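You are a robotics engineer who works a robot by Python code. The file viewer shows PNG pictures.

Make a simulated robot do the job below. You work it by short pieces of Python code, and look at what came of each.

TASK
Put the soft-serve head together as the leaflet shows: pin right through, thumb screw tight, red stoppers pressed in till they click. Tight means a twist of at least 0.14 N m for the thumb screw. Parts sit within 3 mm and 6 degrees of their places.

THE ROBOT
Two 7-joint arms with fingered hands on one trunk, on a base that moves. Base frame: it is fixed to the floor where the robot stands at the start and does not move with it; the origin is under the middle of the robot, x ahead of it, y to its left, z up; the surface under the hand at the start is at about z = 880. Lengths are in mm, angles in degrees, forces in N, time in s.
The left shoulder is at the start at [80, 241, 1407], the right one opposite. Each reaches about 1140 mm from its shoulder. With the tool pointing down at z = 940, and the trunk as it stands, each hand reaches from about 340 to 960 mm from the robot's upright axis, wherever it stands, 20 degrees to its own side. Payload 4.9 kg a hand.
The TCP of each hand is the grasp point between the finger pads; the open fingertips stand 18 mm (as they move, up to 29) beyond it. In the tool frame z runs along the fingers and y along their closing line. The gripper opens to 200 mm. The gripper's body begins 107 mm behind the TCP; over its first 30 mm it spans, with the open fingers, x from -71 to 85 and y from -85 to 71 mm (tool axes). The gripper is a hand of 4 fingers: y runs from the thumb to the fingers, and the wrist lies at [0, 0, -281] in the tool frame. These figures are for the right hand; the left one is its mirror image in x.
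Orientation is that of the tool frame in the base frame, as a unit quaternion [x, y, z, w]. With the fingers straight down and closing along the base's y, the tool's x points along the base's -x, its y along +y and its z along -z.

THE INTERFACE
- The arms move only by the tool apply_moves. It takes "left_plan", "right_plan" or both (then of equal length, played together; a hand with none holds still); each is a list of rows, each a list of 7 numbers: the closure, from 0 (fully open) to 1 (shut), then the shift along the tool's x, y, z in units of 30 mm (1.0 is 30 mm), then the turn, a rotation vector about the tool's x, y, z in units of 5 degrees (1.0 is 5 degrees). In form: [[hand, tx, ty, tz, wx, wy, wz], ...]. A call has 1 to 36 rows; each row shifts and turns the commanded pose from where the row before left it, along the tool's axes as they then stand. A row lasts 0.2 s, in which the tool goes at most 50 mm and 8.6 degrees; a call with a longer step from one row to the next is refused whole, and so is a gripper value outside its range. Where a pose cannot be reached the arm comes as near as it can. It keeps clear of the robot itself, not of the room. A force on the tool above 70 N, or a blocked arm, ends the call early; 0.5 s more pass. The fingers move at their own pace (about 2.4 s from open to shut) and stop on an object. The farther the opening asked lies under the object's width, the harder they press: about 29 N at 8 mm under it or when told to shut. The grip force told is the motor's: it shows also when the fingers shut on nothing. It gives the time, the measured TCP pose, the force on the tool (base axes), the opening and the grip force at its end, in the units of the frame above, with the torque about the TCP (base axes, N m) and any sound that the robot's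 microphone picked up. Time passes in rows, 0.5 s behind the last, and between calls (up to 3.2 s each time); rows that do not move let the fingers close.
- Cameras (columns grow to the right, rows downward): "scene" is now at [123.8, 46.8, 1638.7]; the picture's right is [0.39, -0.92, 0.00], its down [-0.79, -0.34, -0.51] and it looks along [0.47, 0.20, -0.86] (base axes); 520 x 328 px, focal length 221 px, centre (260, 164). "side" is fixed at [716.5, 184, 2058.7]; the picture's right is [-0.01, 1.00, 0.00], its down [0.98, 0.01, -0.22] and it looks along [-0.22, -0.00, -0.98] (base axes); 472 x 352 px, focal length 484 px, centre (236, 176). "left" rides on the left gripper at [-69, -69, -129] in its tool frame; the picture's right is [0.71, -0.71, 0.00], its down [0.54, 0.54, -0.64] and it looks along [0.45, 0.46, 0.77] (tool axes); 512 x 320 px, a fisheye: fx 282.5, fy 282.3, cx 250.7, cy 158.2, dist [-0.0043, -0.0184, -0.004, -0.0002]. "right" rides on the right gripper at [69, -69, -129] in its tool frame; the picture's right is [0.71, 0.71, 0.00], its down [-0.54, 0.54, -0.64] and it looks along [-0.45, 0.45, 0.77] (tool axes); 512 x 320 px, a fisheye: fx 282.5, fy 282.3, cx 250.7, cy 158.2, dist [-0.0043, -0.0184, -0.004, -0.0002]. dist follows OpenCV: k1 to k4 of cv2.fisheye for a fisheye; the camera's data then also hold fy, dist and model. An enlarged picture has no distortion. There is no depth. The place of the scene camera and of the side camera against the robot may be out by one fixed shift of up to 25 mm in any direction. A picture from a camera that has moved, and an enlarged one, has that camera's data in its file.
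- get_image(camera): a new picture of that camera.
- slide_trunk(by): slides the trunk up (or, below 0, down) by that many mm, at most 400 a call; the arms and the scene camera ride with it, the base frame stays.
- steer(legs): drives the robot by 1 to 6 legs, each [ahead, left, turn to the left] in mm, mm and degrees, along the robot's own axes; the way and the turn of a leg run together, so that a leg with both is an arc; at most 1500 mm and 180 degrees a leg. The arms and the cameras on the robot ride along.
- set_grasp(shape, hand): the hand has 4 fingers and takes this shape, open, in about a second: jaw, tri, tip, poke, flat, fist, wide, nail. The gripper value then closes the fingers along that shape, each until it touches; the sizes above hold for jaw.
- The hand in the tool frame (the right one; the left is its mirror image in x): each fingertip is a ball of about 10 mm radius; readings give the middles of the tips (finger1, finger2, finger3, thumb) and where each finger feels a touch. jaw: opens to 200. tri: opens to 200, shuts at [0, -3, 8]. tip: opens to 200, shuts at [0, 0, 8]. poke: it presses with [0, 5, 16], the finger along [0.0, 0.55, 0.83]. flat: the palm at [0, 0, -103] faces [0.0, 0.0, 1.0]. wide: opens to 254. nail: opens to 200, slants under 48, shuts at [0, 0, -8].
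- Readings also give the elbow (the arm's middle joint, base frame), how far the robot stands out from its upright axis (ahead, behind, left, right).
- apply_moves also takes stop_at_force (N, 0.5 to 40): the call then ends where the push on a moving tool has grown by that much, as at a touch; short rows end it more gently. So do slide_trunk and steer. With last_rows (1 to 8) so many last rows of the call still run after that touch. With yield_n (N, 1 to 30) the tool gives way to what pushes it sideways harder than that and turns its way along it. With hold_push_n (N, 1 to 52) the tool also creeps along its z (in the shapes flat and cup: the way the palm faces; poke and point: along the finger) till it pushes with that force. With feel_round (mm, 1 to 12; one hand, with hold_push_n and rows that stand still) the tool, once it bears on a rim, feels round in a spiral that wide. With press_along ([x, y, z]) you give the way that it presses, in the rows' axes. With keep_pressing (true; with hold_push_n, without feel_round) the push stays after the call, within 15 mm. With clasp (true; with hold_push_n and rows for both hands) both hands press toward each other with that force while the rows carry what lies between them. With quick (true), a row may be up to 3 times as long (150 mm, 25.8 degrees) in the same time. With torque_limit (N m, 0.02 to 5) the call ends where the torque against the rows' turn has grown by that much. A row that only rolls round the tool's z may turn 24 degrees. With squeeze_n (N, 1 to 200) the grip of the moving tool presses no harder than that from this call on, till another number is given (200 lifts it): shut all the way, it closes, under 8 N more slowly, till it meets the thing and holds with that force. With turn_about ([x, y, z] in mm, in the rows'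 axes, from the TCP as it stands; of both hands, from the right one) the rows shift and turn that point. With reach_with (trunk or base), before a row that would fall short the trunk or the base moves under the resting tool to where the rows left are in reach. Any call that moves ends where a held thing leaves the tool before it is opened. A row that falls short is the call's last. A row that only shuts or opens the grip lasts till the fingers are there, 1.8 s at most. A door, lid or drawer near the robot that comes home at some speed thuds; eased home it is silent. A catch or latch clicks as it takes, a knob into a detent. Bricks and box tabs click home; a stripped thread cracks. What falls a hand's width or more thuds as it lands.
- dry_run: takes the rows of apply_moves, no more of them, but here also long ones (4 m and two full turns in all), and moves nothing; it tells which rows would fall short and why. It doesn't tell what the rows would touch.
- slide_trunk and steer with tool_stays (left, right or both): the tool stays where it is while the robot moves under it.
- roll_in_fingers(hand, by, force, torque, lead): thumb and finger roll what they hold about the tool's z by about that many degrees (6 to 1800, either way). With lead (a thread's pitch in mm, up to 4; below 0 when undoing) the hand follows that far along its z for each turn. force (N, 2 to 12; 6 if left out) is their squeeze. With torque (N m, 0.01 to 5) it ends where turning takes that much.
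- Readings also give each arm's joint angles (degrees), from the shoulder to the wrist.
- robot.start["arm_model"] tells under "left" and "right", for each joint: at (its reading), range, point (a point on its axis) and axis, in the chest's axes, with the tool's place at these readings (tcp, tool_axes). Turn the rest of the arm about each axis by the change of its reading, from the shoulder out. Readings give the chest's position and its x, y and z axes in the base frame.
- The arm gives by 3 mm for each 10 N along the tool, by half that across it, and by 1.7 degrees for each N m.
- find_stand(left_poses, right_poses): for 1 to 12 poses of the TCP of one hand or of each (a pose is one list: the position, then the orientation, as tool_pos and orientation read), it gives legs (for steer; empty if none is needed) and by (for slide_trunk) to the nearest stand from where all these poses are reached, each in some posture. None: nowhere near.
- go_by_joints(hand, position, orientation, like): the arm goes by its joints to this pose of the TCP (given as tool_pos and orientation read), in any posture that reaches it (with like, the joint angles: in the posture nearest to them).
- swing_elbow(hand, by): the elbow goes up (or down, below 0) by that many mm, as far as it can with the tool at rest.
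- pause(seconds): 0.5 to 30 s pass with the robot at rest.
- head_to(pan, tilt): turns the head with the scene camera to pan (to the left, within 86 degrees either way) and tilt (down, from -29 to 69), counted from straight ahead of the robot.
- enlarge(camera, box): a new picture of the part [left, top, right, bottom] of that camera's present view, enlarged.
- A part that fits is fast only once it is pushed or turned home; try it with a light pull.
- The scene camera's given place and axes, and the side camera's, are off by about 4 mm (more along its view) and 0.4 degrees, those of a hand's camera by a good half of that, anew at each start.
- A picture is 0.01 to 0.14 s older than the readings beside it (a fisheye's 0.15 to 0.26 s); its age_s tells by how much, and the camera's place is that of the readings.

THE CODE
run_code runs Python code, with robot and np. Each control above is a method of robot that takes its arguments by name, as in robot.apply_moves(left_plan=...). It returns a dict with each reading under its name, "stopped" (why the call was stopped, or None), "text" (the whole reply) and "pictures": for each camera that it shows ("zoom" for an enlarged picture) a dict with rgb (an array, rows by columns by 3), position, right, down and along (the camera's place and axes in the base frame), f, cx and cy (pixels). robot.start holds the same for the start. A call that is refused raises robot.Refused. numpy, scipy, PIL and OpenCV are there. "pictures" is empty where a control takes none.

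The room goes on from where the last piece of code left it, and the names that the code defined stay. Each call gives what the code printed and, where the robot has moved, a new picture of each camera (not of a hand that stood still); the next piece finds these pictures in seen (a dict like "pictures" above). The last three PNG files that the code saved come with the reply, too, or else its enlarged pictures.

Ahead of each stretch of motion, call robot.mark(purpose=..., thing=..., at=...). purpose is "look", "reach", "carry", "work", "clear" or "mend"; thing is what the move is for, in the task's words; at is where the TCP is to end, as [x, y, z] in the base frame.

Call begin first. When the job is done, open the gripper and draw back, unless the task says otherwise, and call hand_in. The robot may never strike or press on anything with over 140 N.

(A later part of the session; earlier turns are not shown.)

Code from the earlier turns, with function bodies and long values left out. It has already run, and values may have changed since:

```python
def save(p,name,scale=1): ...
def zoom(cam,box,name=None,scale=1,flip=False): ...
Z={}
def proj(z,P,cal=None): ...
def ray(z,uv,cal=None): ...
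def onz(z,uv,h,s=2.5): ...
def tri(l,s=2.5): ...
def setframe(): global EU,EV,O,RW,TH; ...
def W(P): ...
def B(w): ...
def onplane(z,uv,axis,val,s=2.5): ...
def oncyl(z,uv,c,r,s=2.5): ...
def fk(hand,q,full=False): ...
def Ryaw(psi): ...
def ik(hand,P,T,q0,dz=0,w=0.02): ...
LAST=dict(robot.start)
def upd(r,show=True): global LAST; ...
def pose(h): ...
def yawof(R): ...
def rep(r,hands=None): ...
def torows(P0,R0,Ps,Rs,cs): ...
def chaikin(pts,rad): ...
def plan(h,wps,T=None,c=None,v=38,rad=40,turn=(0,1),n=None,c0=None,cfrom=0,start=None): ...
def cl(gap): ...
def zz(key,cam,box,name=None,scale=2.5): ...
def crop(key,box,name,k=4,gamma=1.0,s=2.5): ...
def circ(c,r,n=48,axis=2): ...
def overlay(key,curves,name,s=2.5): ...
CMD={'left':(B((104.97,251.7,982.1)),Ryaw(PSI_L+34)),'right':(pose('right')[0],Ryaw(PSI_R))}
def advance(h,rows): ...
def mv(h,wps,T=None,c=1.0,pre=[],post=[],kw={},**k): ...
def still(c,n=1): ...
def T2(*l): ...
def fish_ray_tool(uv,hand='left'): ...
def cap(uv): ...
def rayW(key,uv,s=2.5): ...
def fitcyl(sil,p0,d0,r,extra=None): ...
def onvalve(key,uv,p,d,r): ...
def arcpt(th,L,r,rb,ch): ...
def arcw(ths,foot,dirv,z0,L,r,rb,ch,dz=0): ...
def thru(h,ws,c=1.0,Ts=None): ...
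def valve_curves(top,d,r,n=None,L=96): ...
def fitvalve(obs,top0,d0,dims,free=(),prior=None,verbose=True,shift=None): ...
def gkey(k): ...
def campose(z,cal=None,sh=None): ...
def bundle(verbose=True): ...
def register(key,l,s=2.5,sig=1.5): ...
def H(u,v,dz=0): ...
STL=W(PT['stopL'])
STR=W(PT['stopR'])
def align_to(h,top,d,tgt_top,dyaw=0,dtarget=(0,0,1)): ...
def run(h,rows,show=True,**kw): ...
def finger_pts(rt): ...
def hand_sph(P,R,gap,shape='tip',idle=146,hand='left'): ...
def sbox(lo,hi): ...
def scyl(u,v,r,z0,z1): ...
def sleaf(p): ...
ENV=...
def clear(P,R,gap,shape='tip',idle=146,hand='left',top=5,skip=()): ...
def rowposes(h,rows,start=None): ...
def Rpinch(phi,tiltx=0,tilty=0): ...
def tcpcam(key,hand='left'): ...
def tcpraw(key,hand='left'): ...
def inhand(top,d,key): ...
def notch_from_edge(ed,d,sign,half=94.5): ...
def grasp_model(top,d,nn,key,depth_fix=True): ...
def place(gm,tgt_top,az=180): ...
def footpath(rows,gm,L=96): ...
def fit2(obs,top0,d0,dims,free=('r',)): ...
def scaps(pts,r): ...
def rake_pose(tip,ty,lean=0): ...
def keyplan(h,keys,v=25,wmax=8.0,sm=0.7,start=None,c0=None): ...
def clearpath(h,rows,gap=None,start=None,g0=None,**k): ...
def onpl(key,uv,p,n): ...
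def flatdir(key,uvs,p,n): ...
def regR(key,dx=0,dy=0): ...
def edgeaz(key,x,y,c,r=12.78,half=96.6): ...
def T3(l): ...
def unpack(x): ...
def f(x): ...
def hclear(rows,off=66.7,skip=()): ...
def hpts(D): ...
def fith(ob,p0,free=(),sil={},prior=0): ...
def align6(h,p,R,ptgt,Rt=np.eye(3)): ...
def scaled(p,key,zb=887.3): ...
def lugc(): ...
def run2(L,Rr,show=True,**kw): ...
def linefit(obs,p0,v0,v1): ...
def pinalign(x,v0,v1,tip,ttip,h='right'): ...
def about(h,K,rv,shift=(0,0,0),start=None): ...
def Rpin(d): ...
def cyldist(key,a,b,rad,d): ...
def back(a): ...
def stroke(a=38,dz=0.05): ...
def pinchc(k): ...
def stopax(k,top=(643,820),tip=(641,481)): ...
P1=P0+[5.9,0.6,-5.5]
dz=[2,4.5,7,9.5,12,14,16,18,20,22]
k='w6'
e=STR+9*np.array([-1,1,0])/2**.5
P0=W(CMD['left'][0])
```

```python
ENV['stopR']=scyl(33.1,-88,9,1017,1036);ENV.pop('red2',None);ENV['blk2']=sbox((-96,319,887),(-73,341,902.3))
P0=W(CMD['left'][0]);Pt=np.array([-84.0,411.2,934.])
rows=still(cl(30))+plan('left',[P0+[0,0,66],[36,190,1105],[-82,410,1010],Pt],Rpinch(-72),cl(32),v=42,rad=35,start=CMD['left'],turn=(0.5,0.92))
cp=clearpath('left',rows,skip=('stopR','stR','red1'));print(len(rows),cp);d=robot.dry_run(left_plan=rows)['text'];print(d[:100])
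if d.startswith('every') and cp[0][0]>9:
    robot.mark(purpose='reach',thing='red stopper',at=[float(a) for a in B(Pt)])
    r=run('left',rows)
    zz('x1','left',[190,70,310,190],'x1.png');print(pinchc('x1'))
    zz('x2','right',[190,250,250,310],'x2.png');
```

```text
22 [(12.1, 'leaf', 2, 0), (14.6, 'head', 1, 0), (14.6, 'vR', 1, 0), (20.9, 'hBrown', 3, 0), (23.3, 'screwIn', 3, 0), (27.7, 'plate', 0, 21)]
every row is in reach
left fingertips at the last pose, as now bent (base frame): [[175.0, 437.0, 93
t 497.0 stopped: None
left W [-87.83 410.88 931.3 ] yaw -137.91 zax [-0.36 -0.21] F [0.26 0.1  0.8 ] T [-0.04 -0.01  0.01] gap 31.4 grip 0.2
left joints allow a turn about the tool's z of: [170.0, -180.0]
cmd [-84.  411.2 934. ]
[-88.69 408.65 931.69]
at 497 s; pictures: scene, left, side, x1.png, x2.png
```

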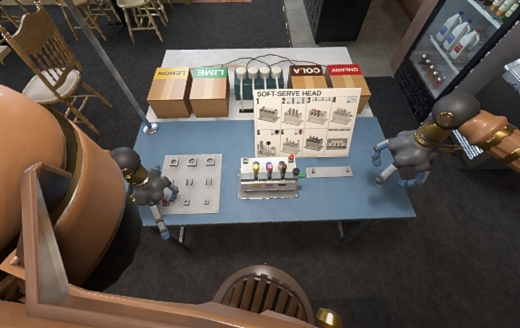

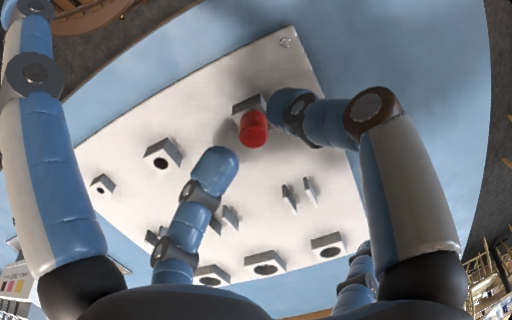

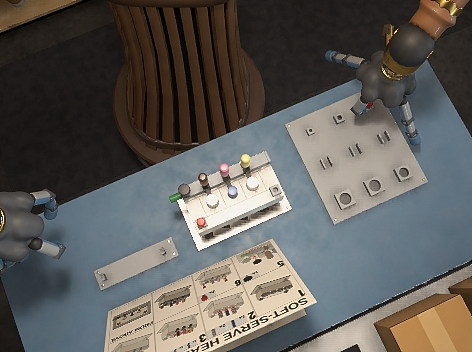

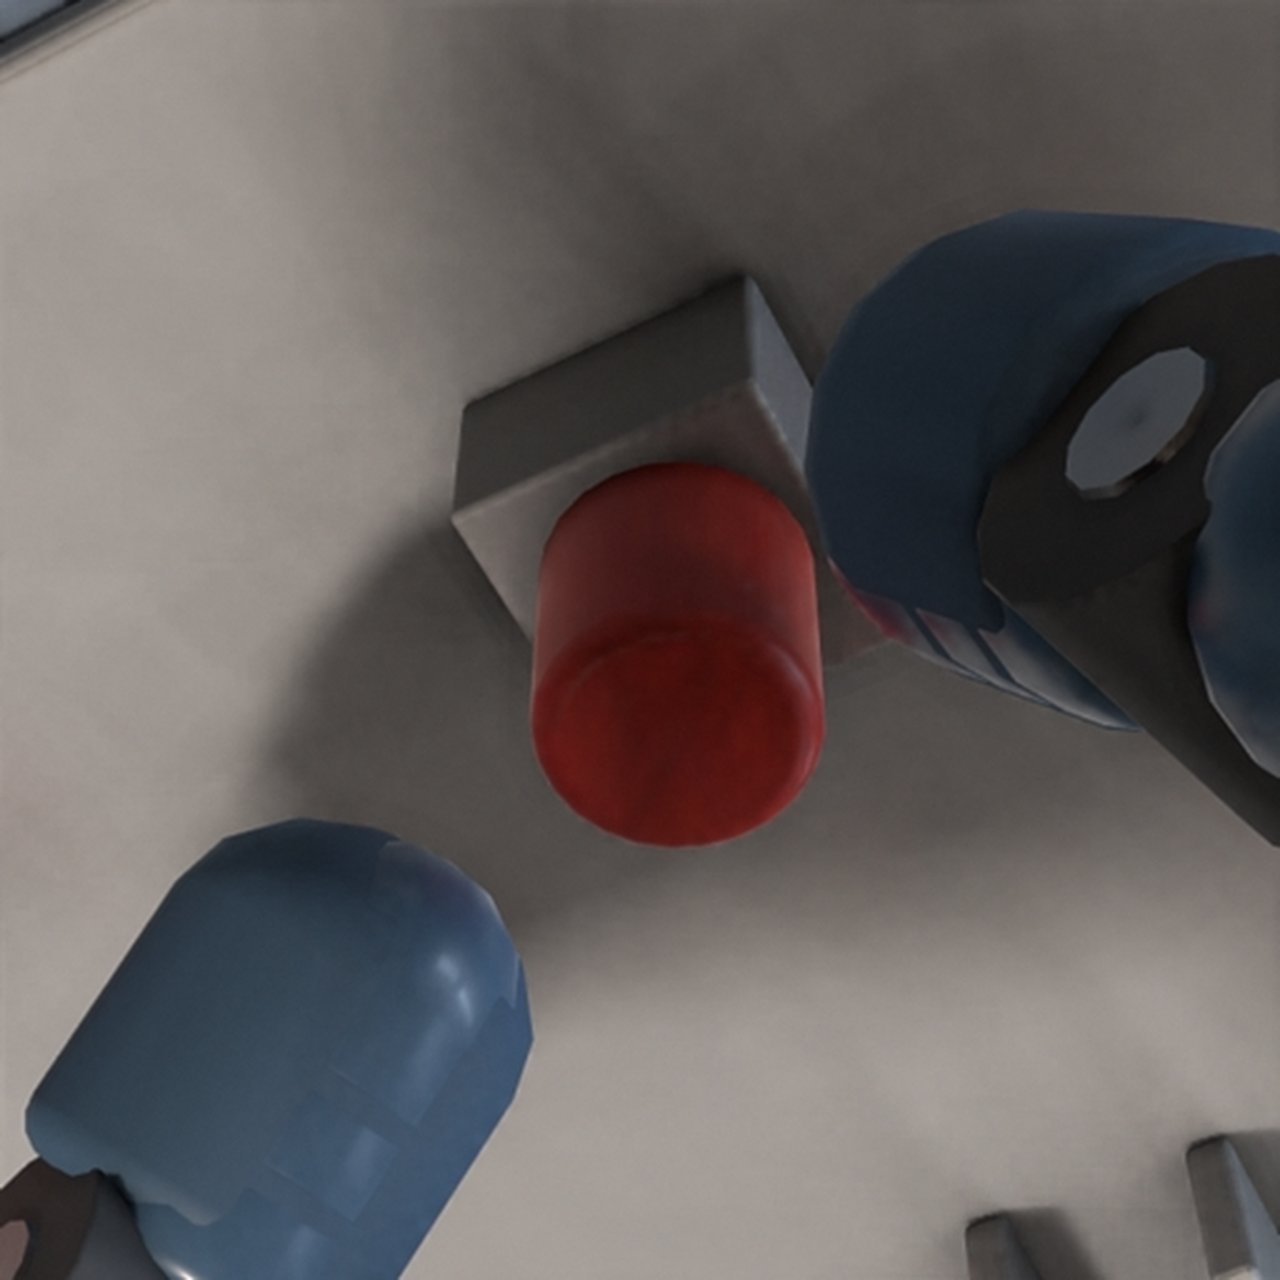

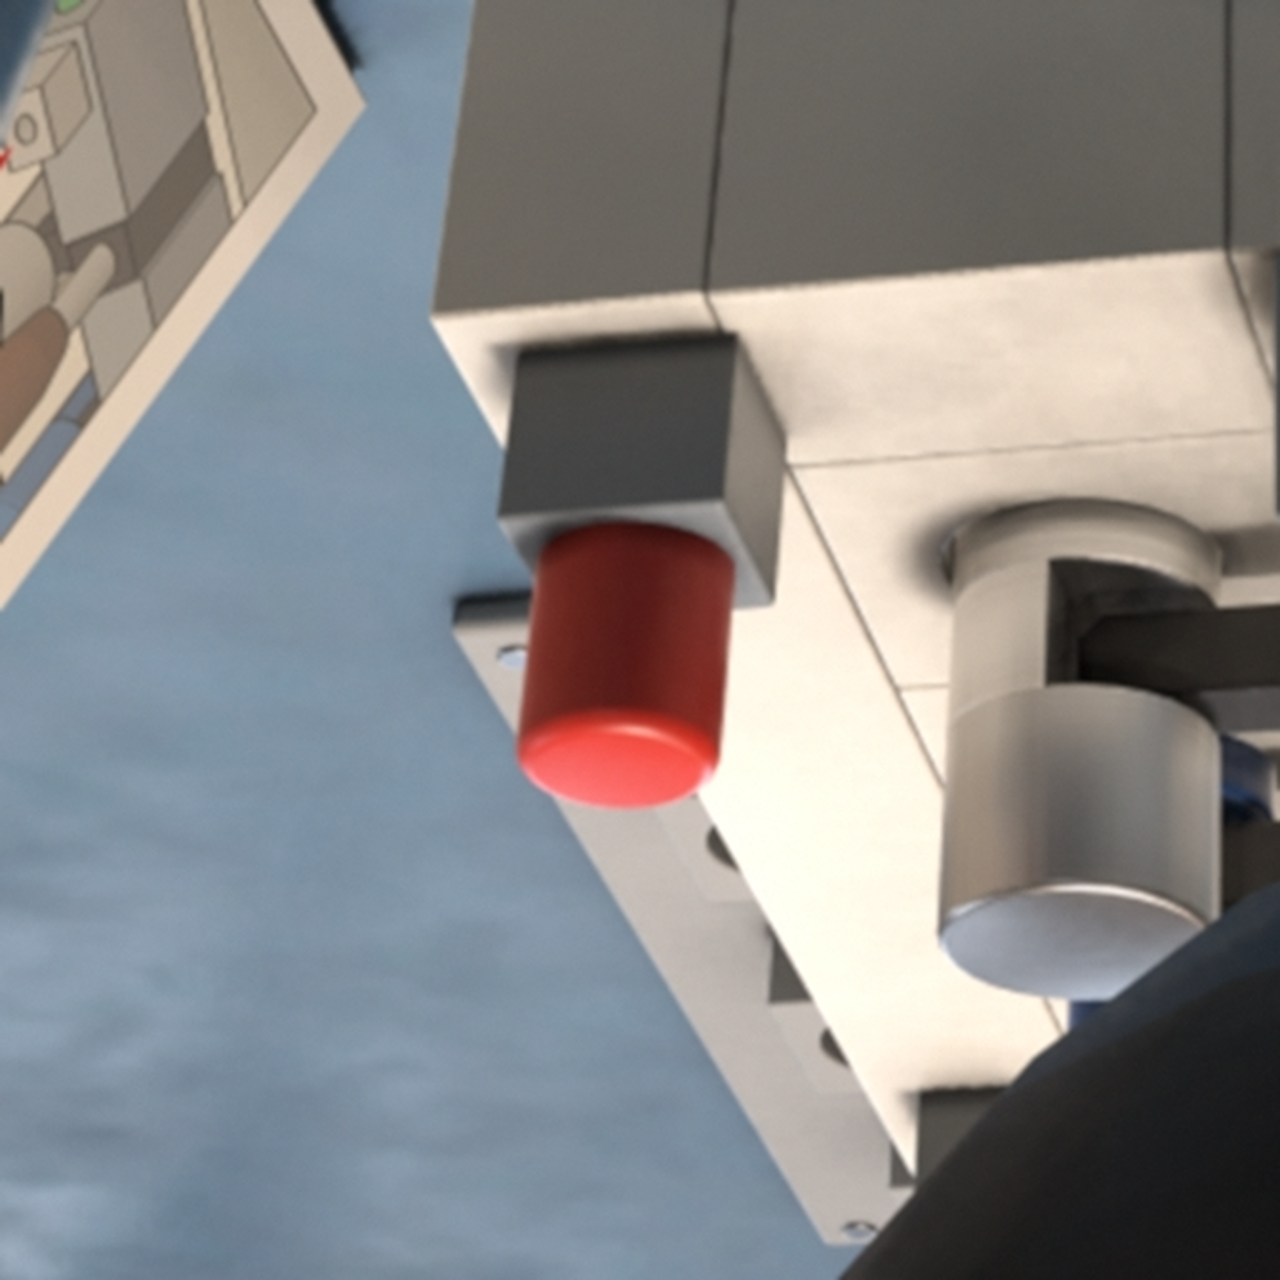

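```python
k='x1'
for zv in [916,917.5,919.3]:
    l,r_=onplane(Z[k],(531,722),2,zv),onplane(Z[k],(826,722),2,zv)
    a,b=onplane(Z[k],(452,519),2,zv-17.1),onplane(Z[k],(752,381),2,zv-17.1)
    print(zv,(l+r_)/2,np.linalg.norm(l-r_),a,b,np.linalg.norm(a-b))
k='w3';a,b=onplane(Z[k],(423,573),2,902.2),onplane(Z[k],(745,428),2,902.2);print(a,b,np.linalg.norm(a-b))
print(pinchc('x1'))
```

```text
916 [-84.59 408.65 916.  ] 18.21607017142912 [-95.04 397.39 898.9 ] [-95.11 419.28 898.9 ] 21.889425007235637
917.5 [-85.53 409.12 917.5 ] 18.027715089902042 [-95.79 397.92 900.4 ] [-95.86 419.61 900.4 ] 21.68695385732766
919.3 [-86.66 409.69 919.3 ] 17.801688992069515 [-96.68 398.56 902.2 ] [-96.75 420.   902.2 ] 21.443988477438083
[-94.27 318.42 902.2 ] [-94.23 340.25 902.2 ] 21.828369192035854
[-88.69 408.65 931.69]
at 497 s; pictures: none, as the robot has not moved
```

```python
P0=W(CMD['left'][0]);P1=P0+[3.5,0.35,-12.8]
robot.mark(purpose='reach',thing='red stopper',at=[float(a) for a in B(P1)])
r=run('left',thru('left',[P0+[2.2,0.2,-3],P0+[3.4,0.35,-9],P1],cl(29)))
zz('x3','left',[190,70,310,190],'x3.png');print(pinchc('x3'))
```

```text
t 497.8 stopped: None
left W [-82.45 411.83 919.5 ] yaw -137.91 zax [-0.24 -0.22] F [ 0.76 -0.02  0.3 ] T [-0.02 -0.01 -0.02] gap 29.8 grip 0.1
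left joints allow a turn about the tool's z of: [170.0, -180.0]
cmd [-80.5  411.55 921.2 ]
[-83.99 410.68 921.96]
at 498 s; pictures: scene, left, side, x3.png
```

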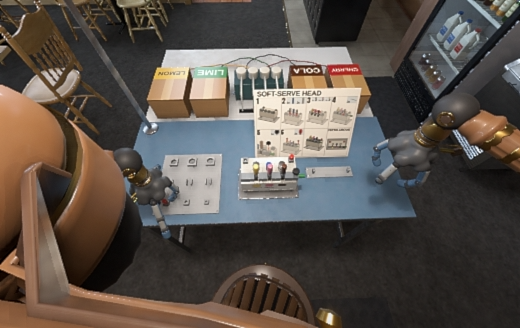

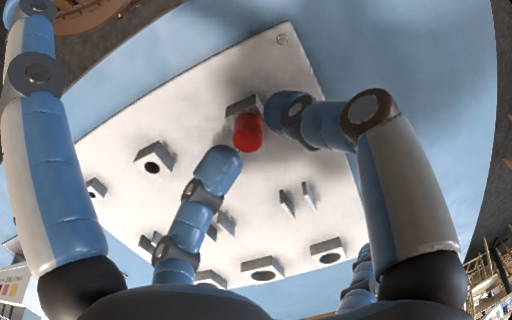

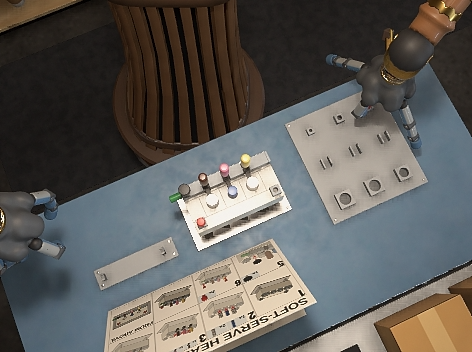

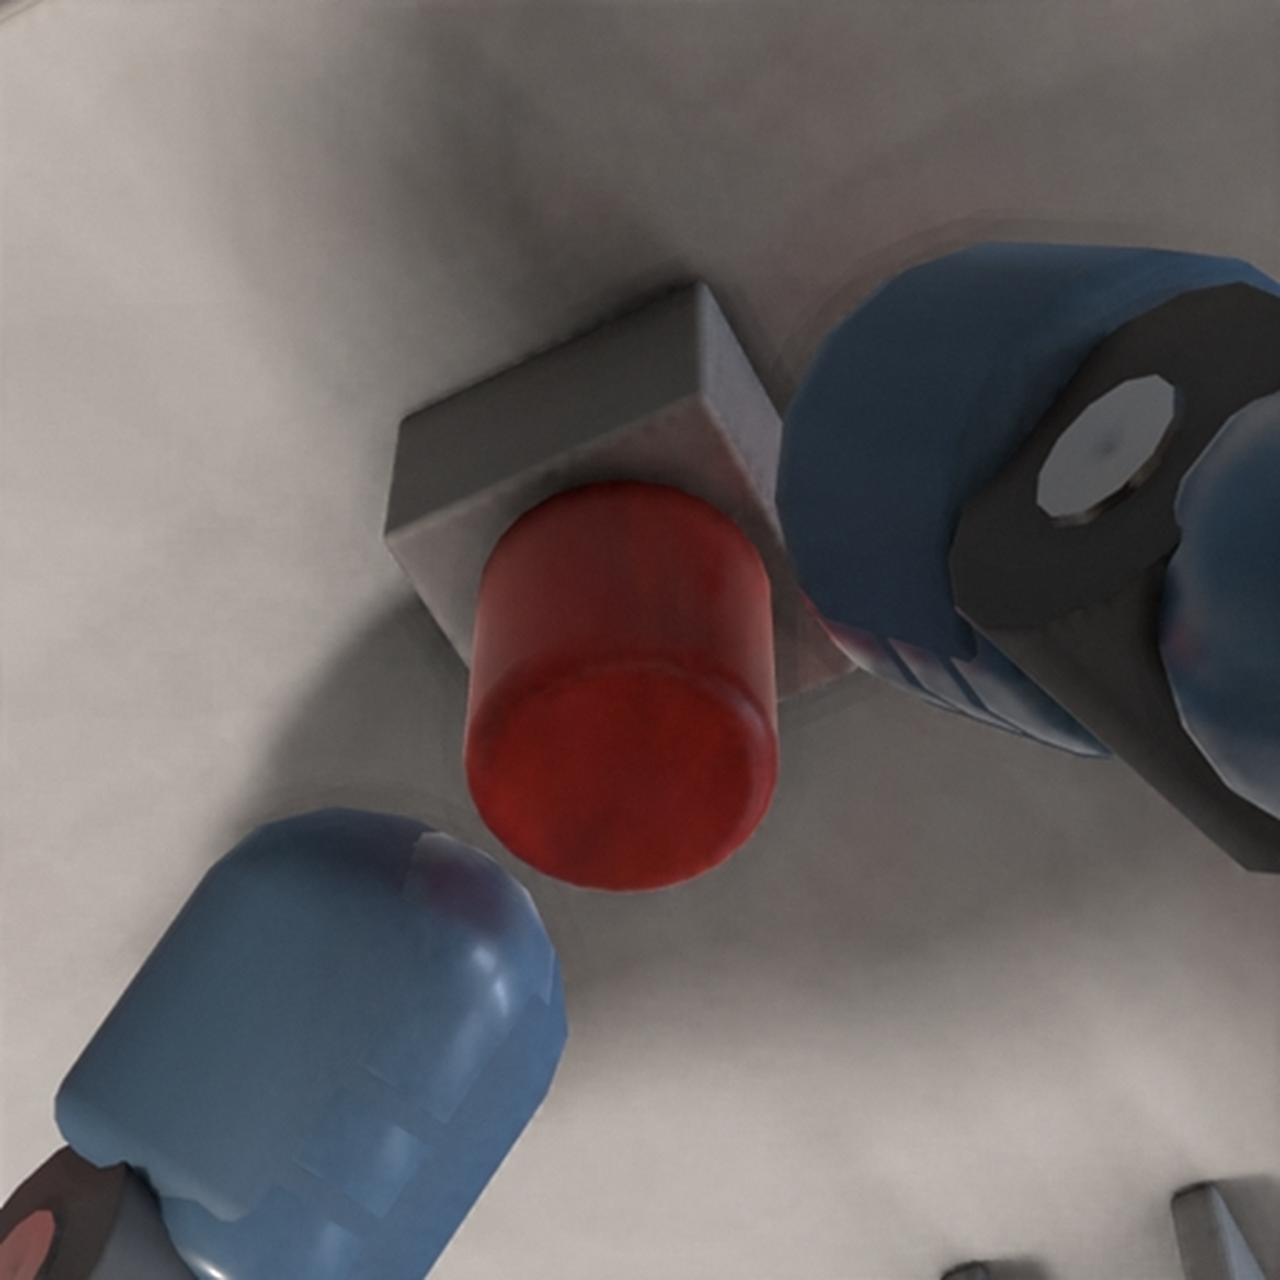

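```python
k='x3'
from scipy.optimize import brentq
def capc(k,l,r_):
    f=lambda zv:np.linalg.norm(onplane(Z[k],l,2,zv)-onplane(Z[k],r_,2,zv))-18.05
    zv=brentq(f,800,1100) if False else brentq(f,tcpcam(k,'left')[2]-60,tcpcam(k,'left')[2]+20)
    return (onplane(Z[k],l,2,zv)+onplane(Z[k],r_,2,zv))/2
c=capc(k,(465,760),(779,760));print(c,pinchc(k))
a,b=onplane(Z[k],(385,538),2,c[2]-17.1),onplane(Z[k],(704,398),2,c[2]-17.1);print(a,b,np.linalg.norm(a-b))
print('first was',capc('w4',(481,812),(799,812))-pinchc('w4'))
```

```text
[-86.08 410.2  917.79] [-83.99 410.68 921.96]
[-96.6  399.14 900.69] [-96.25 420.79 900.69] 21.65201663477217
first was [-0.63  0.6  -0.81]
at 498 s; pictures: none, as the robot has not moved
```

```python
P1=W(CMD['left'][0])+[-1.6,-0.55,-2.5]
robot.mark(purpose='reach',thing='red stopper',at=[float(a) for a in B(P1)])
r=run('left',thru('left',[P1],cl(25))+still(1.0,3),squeeze_n=6)
print(LAST['left_fingertips'],r.get('left_touch'))
zz('x4','left',[190,70,310,190],'x4.png');print(pinchc('x4'))
```

```text
t 499.9 stopped: None
left W [-86.17 410.67 918.4 ] yaw -137.91 zax [-0.24 -0.22] F [ 0.84  0.16 -0.9 ] T [0.03 0.02 0.  ] gap 15.1 grip 6.0
left_mean force: [0.32, 0.2, 0.12]
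left_touch: [-, [-1.5, 8.9, 8.3], -, [-0.8, -8.7, 7.7]]
right_mean force: [0.18, -0.08, 0.34]
left joints allow a turn about the tool's z of: [170.0, -180.0]
cmd [-82.1 411.  918.7]
[[-123.8, -0.5, 0.9], [0.4, 15.8, 7.2], [125.3, -0.5, 2.1], [-0.1, -15.9, 7.5]] [None, [-1.5, 8.9, 8.3], None, [-0.8, -8.7, 7.7]]
[-85.37 409.33 921.27]
at 500 s; pictures: scene, left, side, x4.png
```

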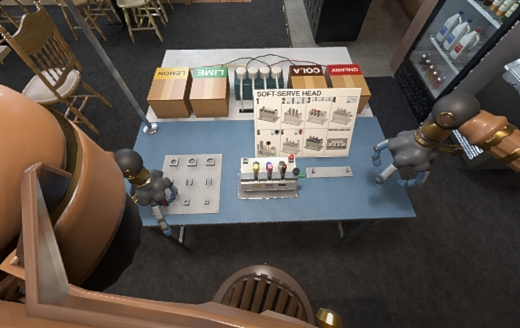

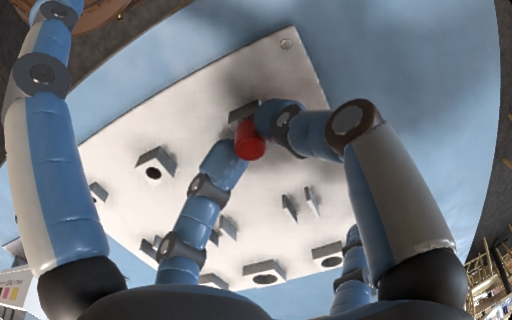

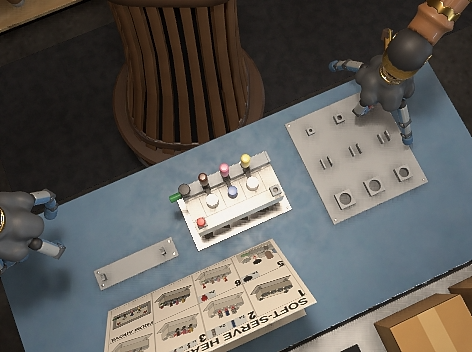

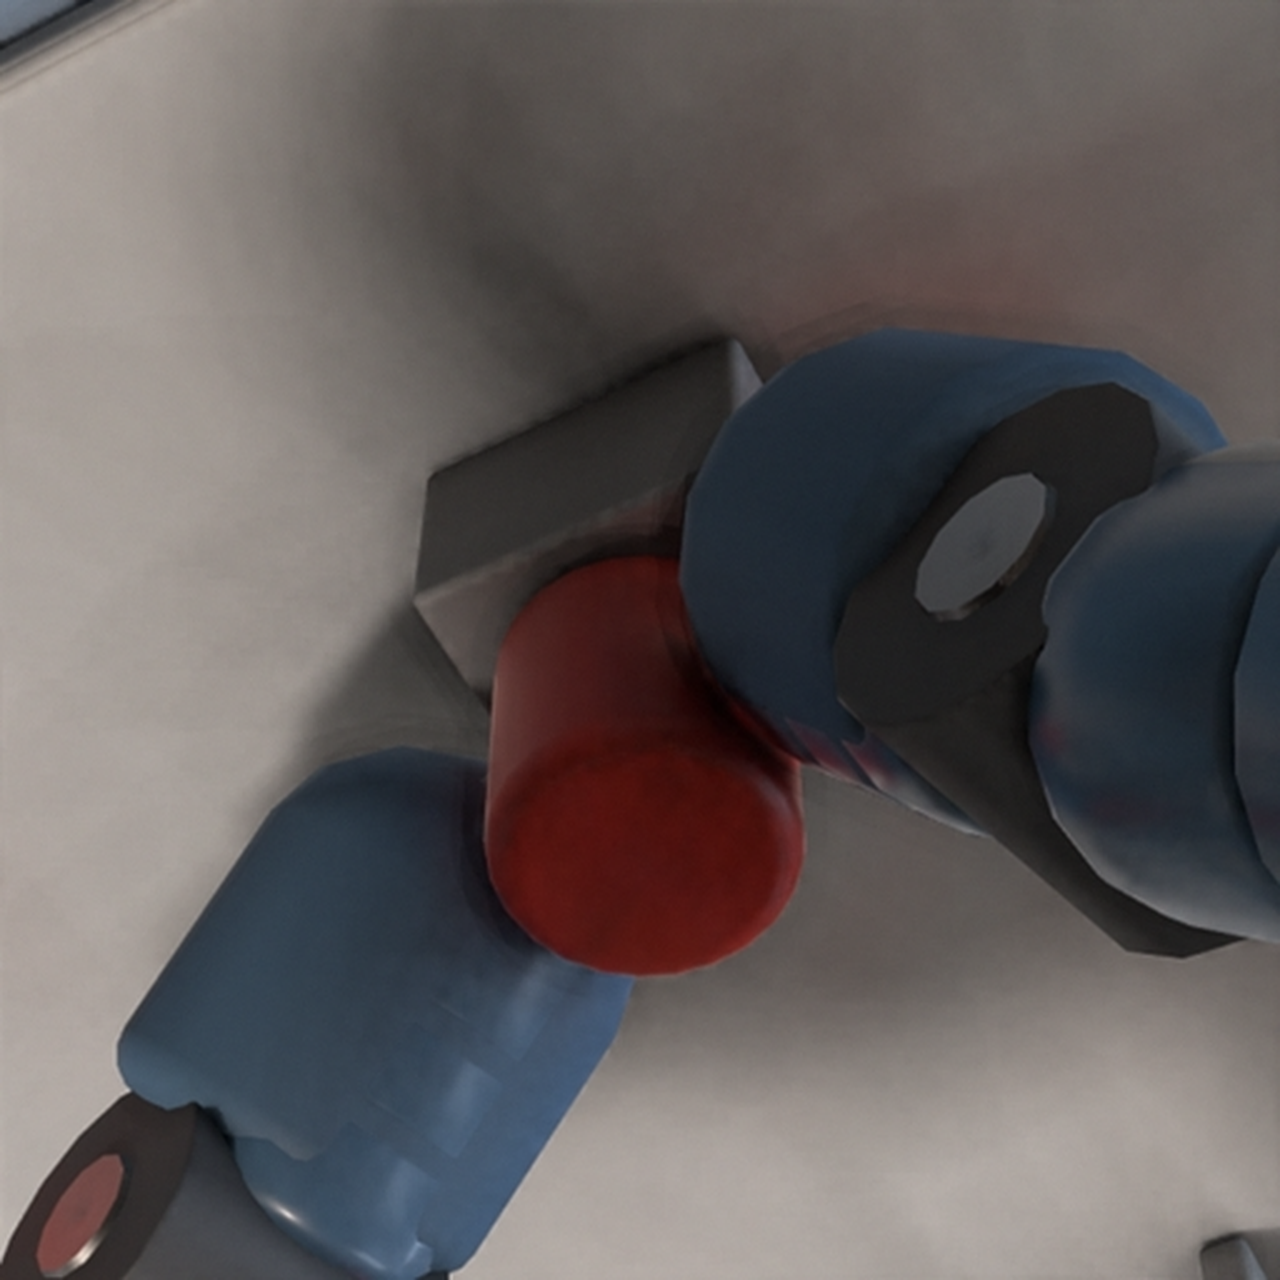

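```python
P0=W(CMD['left'][0]);Pr=np.array([37.7,89.6,1057.5])
robot.mark(purpose='carry',thing='red stopper',at=[float(a) for a in B(Pr)])
r=run('left',thru('left',[P0+[0,0,dz] for dz in [2,6,11,16,21]],1.0),stop_at_force=4)
zz('x5','left',[190,70,310,190],'x5.png')
rows=plan('left',[[-70,390,1010],[38,200,1095],[37.7,89.6,1092],Pr],Rpinch(-90),1.0,v=36,rad=30,start=CMD['left'],turn=(0.05,0.6))
cp=clearpath('left',rows,gap=14,idle=116,skip=('red1',));print(len(rows),cp)
tips=[W(p)+[0,0,-33] for p,R in rowposes('left',rows)]
print(sorted([(round(float(min(f(np.array(tips[2:])))),1),n) for n,f in ENV.items() if n!='red1'])[:4])
d=robot.dry_run(left_plan=rows)['text'];print(d[:100])
if not r.get('stopped') and 11<r['left_finger_gap']<18 and d.startswith('every') and cp[0][0]>12:
    r=run('left',rows)
    zz('x6','left',[190,70,310,190],'x6.png');print(pinchc('x6'))
    zz('x7','scene',[222,140,272,172],'x7.png');
```

```text
t 501.2 stopped: None
left W [-85.54 410.6  939.2 ] yaw -137.80 zax [-0.24 -0.22] F [-0.08 -0.18  0.2 ] T [-0.   -0.01  0.02] gap 15.0 grip 6.0
left_touch: [-, [-2.1, 9.1, 8.1], -, [-1.2, -8.5, 8.2]]
left joints allow a turn about the tool's z of: [170.0, -180.0]
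cmd [-82.1 411.  939.7]
16 [(21.0, 'stL', 0, 15), (23.6, 'vL', 0, 15), (24.7, 'lugs', 3, 15), (24.9, 'hYellow', 3, 15), (33.8, 'hold2', 2, 0), (36.8, 'head', 0, 15)]
[(6.5, 'stL'), (22.8, 'head'), (43.3, 'vL'), (63.9, 'plate')]
every row is in reach
left fingertips at the last pose, as now bent (base frame): [[407.0, 233.0, 10
t 504.9 stopped: None
left W [  32.67   89.8  1056.7 ] yaw -155.76 zax [-0.3  -0.29] F [ 0.21  0.45 -0.1 ] T [0. 0. 0.] gap 15.1 grip 6.3
left_touch: [-, [-1.1, 9.8, 8.1], -, [-1.1, -8.3, 8.1]]
left joints allow a turn about the tool's z of: [180.0, -190.0]
cmd [  37.7   89.6 1057.5]
[  32.99   88.55 1059.06]
at 505 s; pictures: scene, left, side, x5.png, x6.png, x7.png
```

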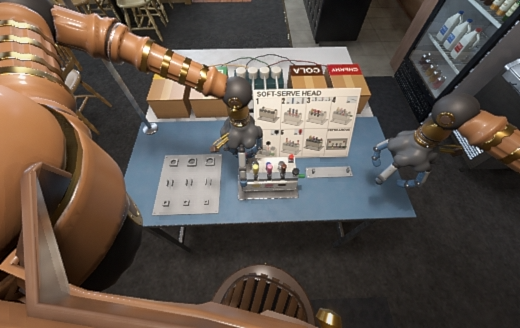

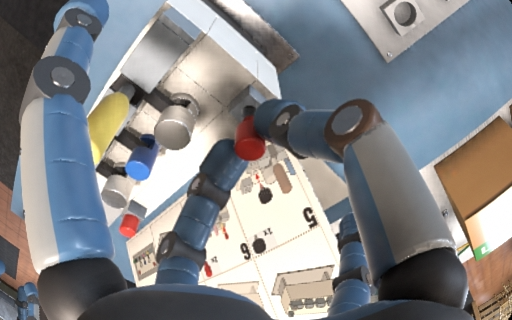

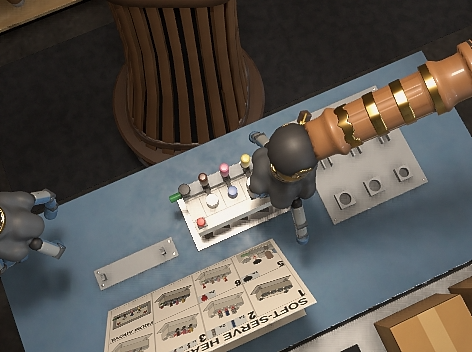

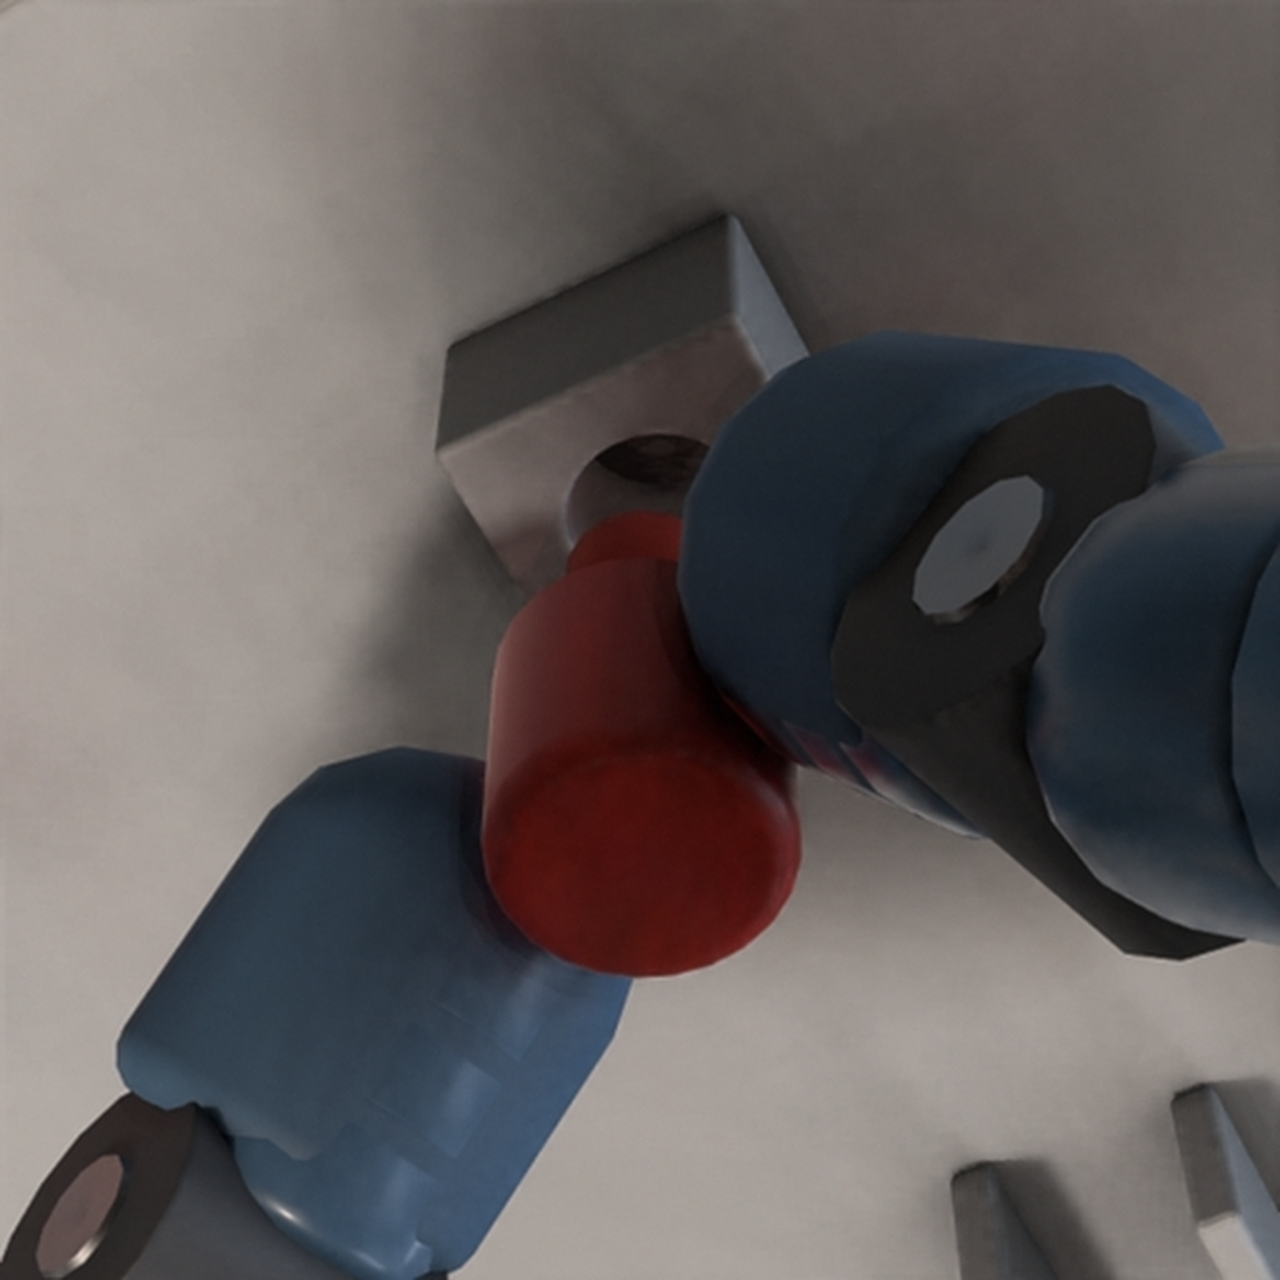

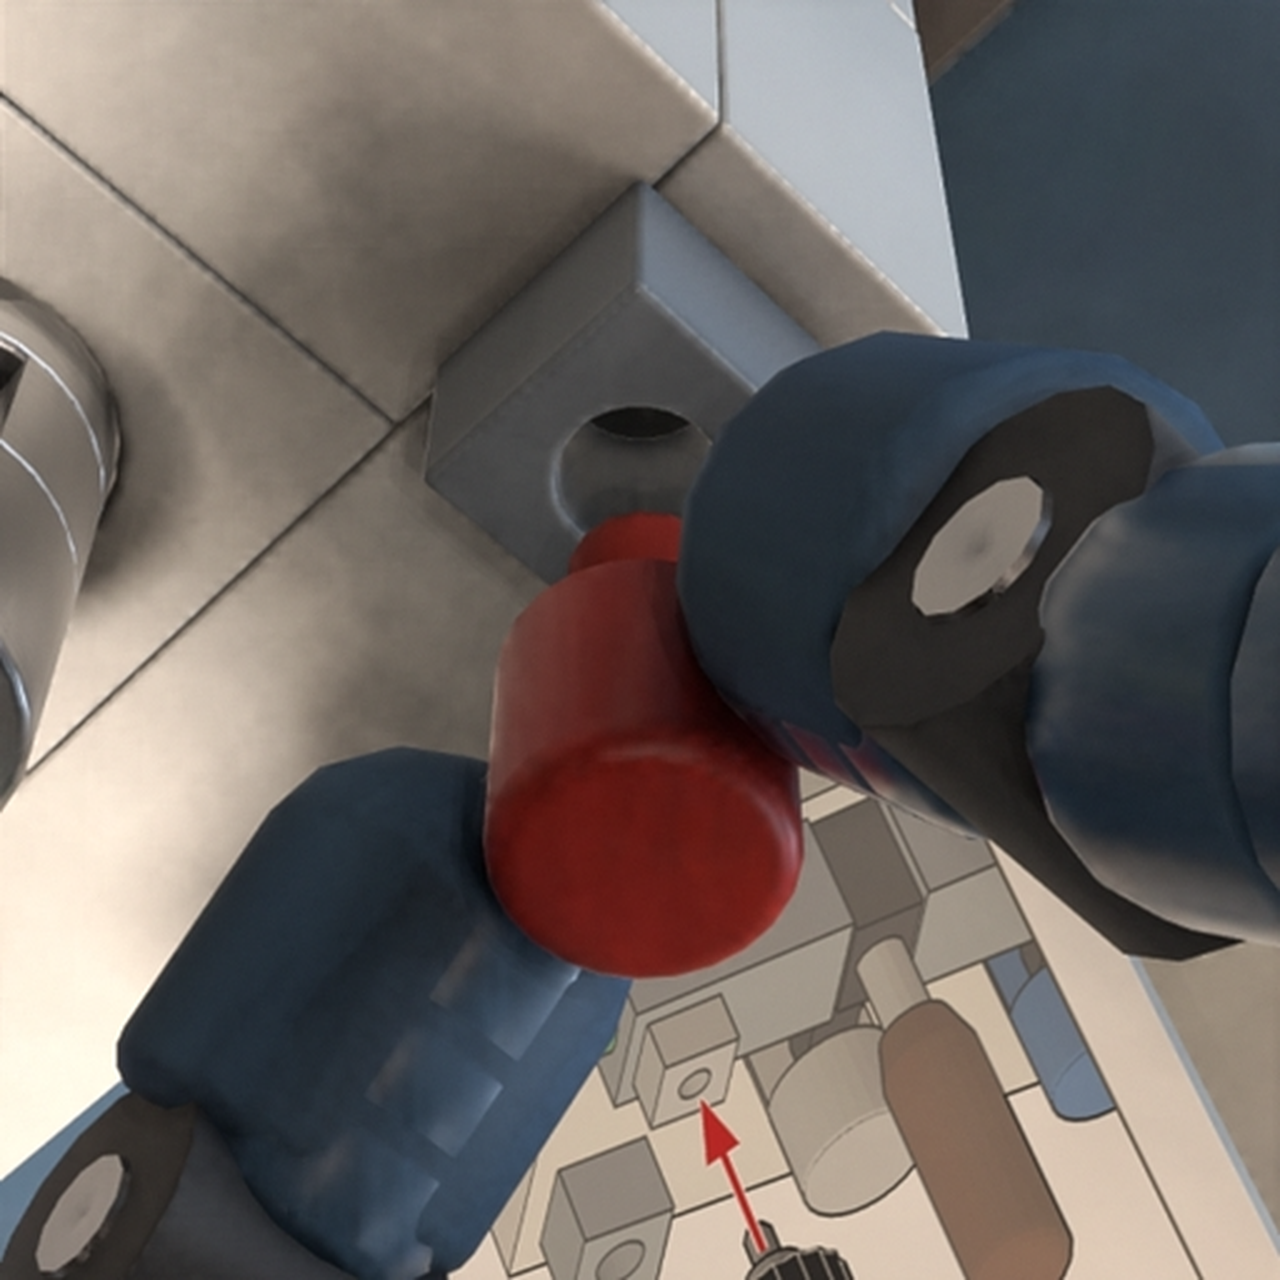

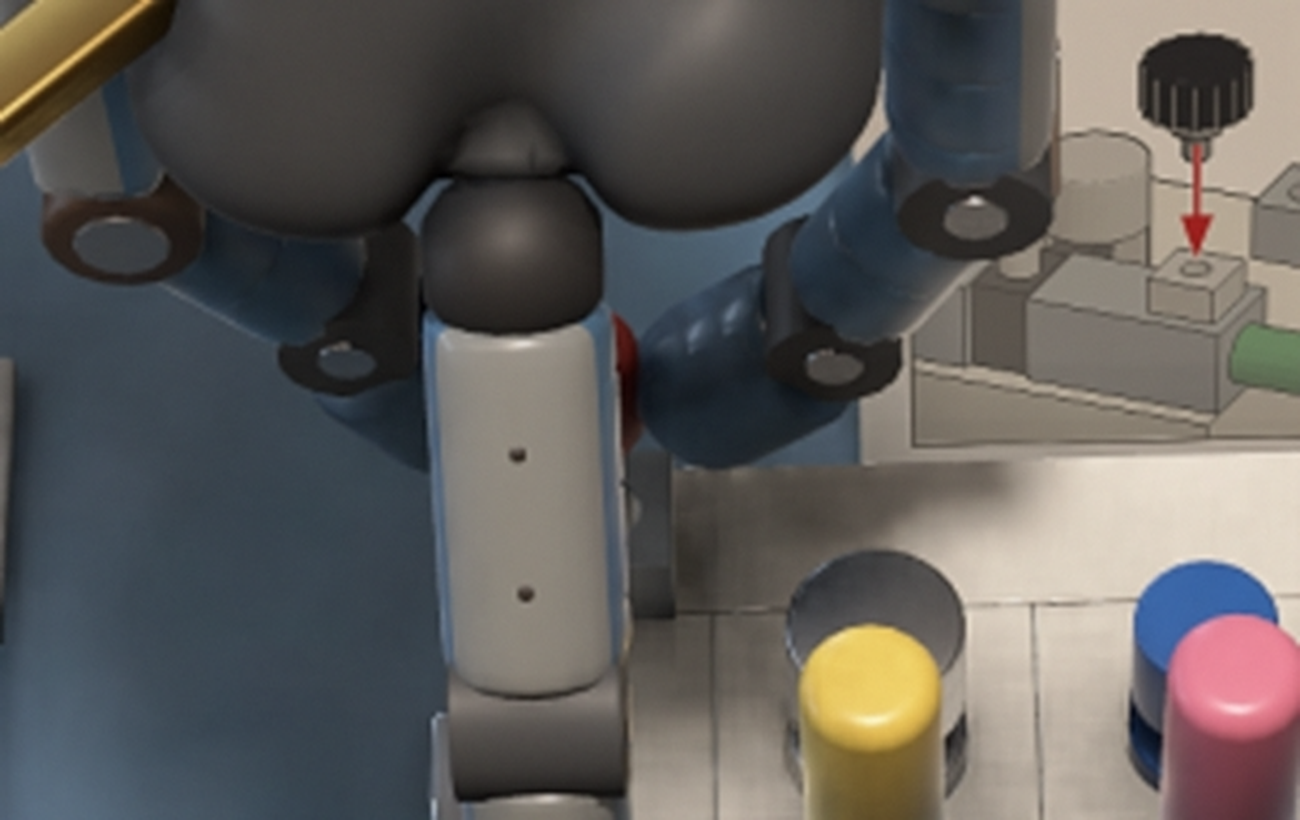

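```python
k='x6';a=onplane(Z[k],(641,286),2,1018);b=onplane(Z[k],(425,480),2,1018);print(a,b,np.linalg.norm(a-b))
print('hole',onplane(Z[k],(640,483),2,1018),STL,'cap',capc(k,(485,848),(804,848)),'pinch',pinchc(k))
print('hole dia',np.linalg.norm(onplane(Z[k],(553,483),2,1018)-onplane(Z[k],(640,483),2,1018))*2)
# same measure for the seated first stopper (axis = hole there)
Z['w8'].pop('sh',None);k='w8';a1=onplane(Z[k],(633,441),2,1017.7);b1=onplane(Z[k],(395,648),2,1017.7);print(a1,b1,np.linalg.norm(a1-b1),capc(k,(473,815),(790,815)))
zz('x8','right',[225,265,275,305],'x8.png');
```

```text
[  23.51   97.37 1018.  ] [  23.29   76.71 1018.  ] 20.662889120248934
hole [  33.79   86.92 1018.  ] [  33.23   88.13 1018.  ] cap [  33.39   88.23 1060.04] pinch [  32.99   88.55 1059.06]
hole dia 11.856586633562058
[  21.35  -78.68 1017.7 ] [  21.11  -99.19 1017.7 ] 20.514089377329665 [  31.85  -89.28 1033.84]
at 505 s; pictures: x8.png
```

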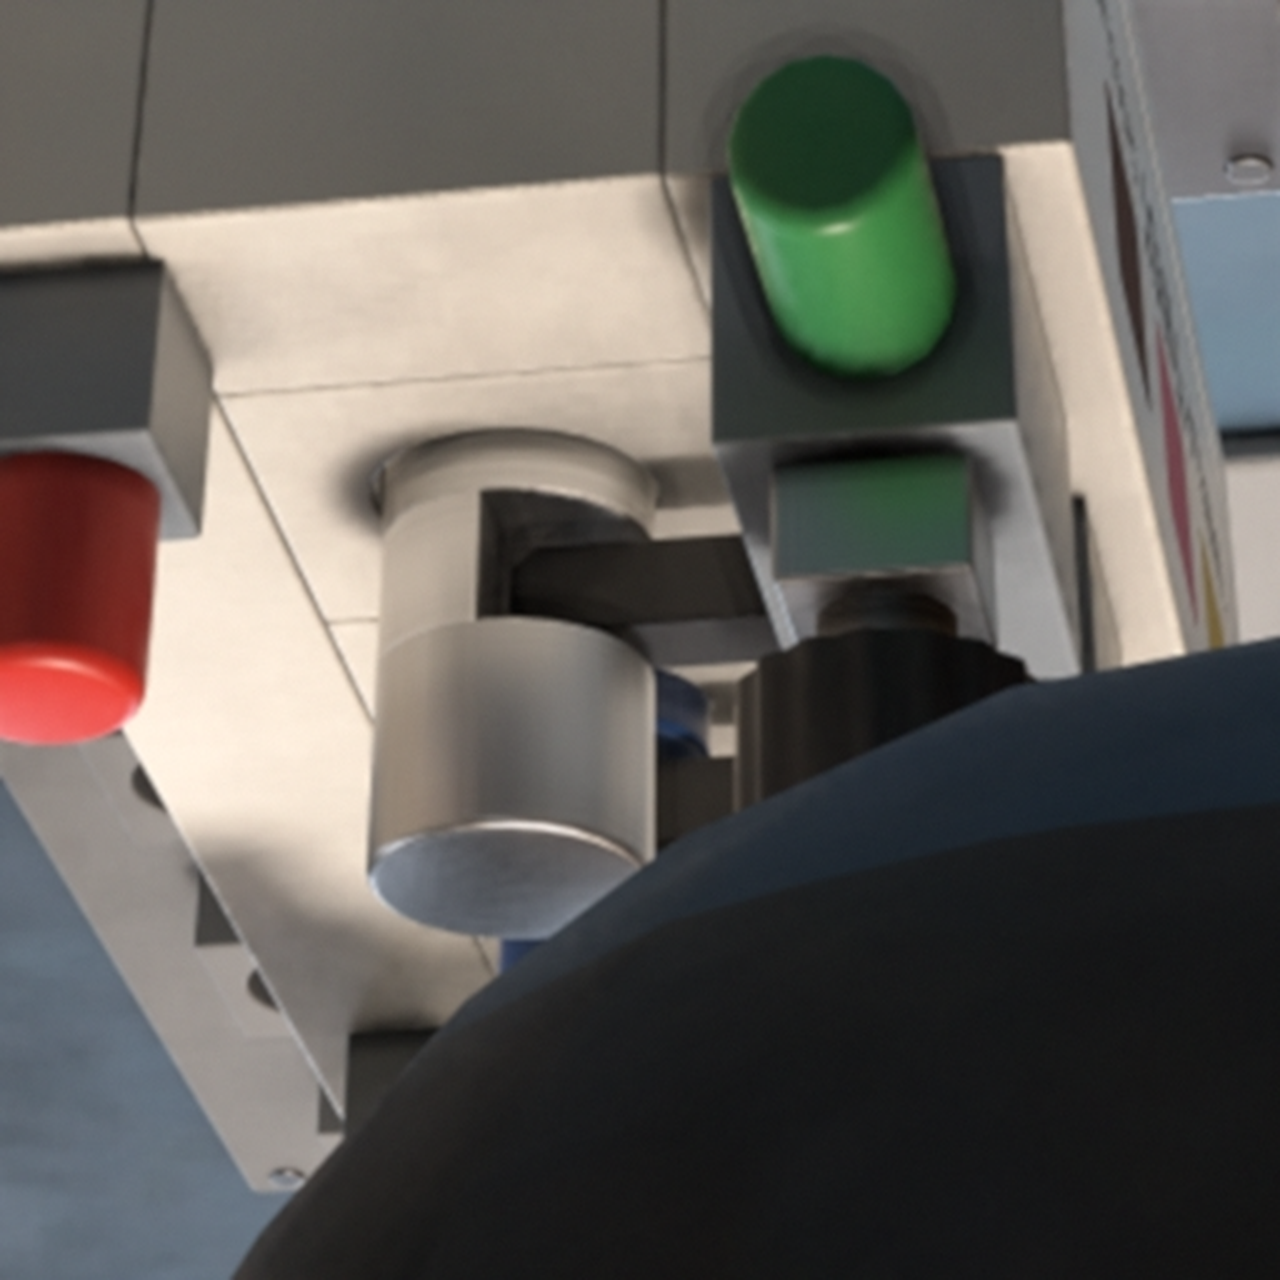

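```python
P0=W(CMD['left'][0])+[0,-0.8,0]
dz=[3,7,10,13,16,18.5,21,23,25,27,28.5]
robot.mark(purpose='work',thing='red stopper',at=[float(a) for a in B(P0-[0,0,24])])
r=run('left',thru('left',[P0-[0,0,d] for d in dz],1.0),stop_at_force=4)
zz('x9','left',[190,70,310,190],'x9.png');print(pinchc('x9'))
```

```text
t 507.6 stopped: stopped in row 11 (left hand): the force on the tool changed by as much as was asked; the commanded pose now lies on the row's line, as far along as the tool got
left W [  34.35   87.93 1031.9 ] yaw -155.63 zax [-0.3  -0.29] F [-2.25  1.57 -0.7 ] T [0.02 0.02 0.  ] gap 15.3 grip 5.9
left_touch: [-, [-2.3, 9.7, 7.3], -, [-0.5, -8.8, 8.0]]
left joints allow a turn about the tool's z of: [180.0, -200.0]
heard: snap
stopped in row 11 (left hand): the force on the tool changed by as much as was asked; the commanded pose now lies on the row's line, as far along as the tool got
cmd [  37.7   88.8 1031.9]
[  34.12   87.95 1033.86]
at 508 s; pictures: scene, left, side, x9.png
```

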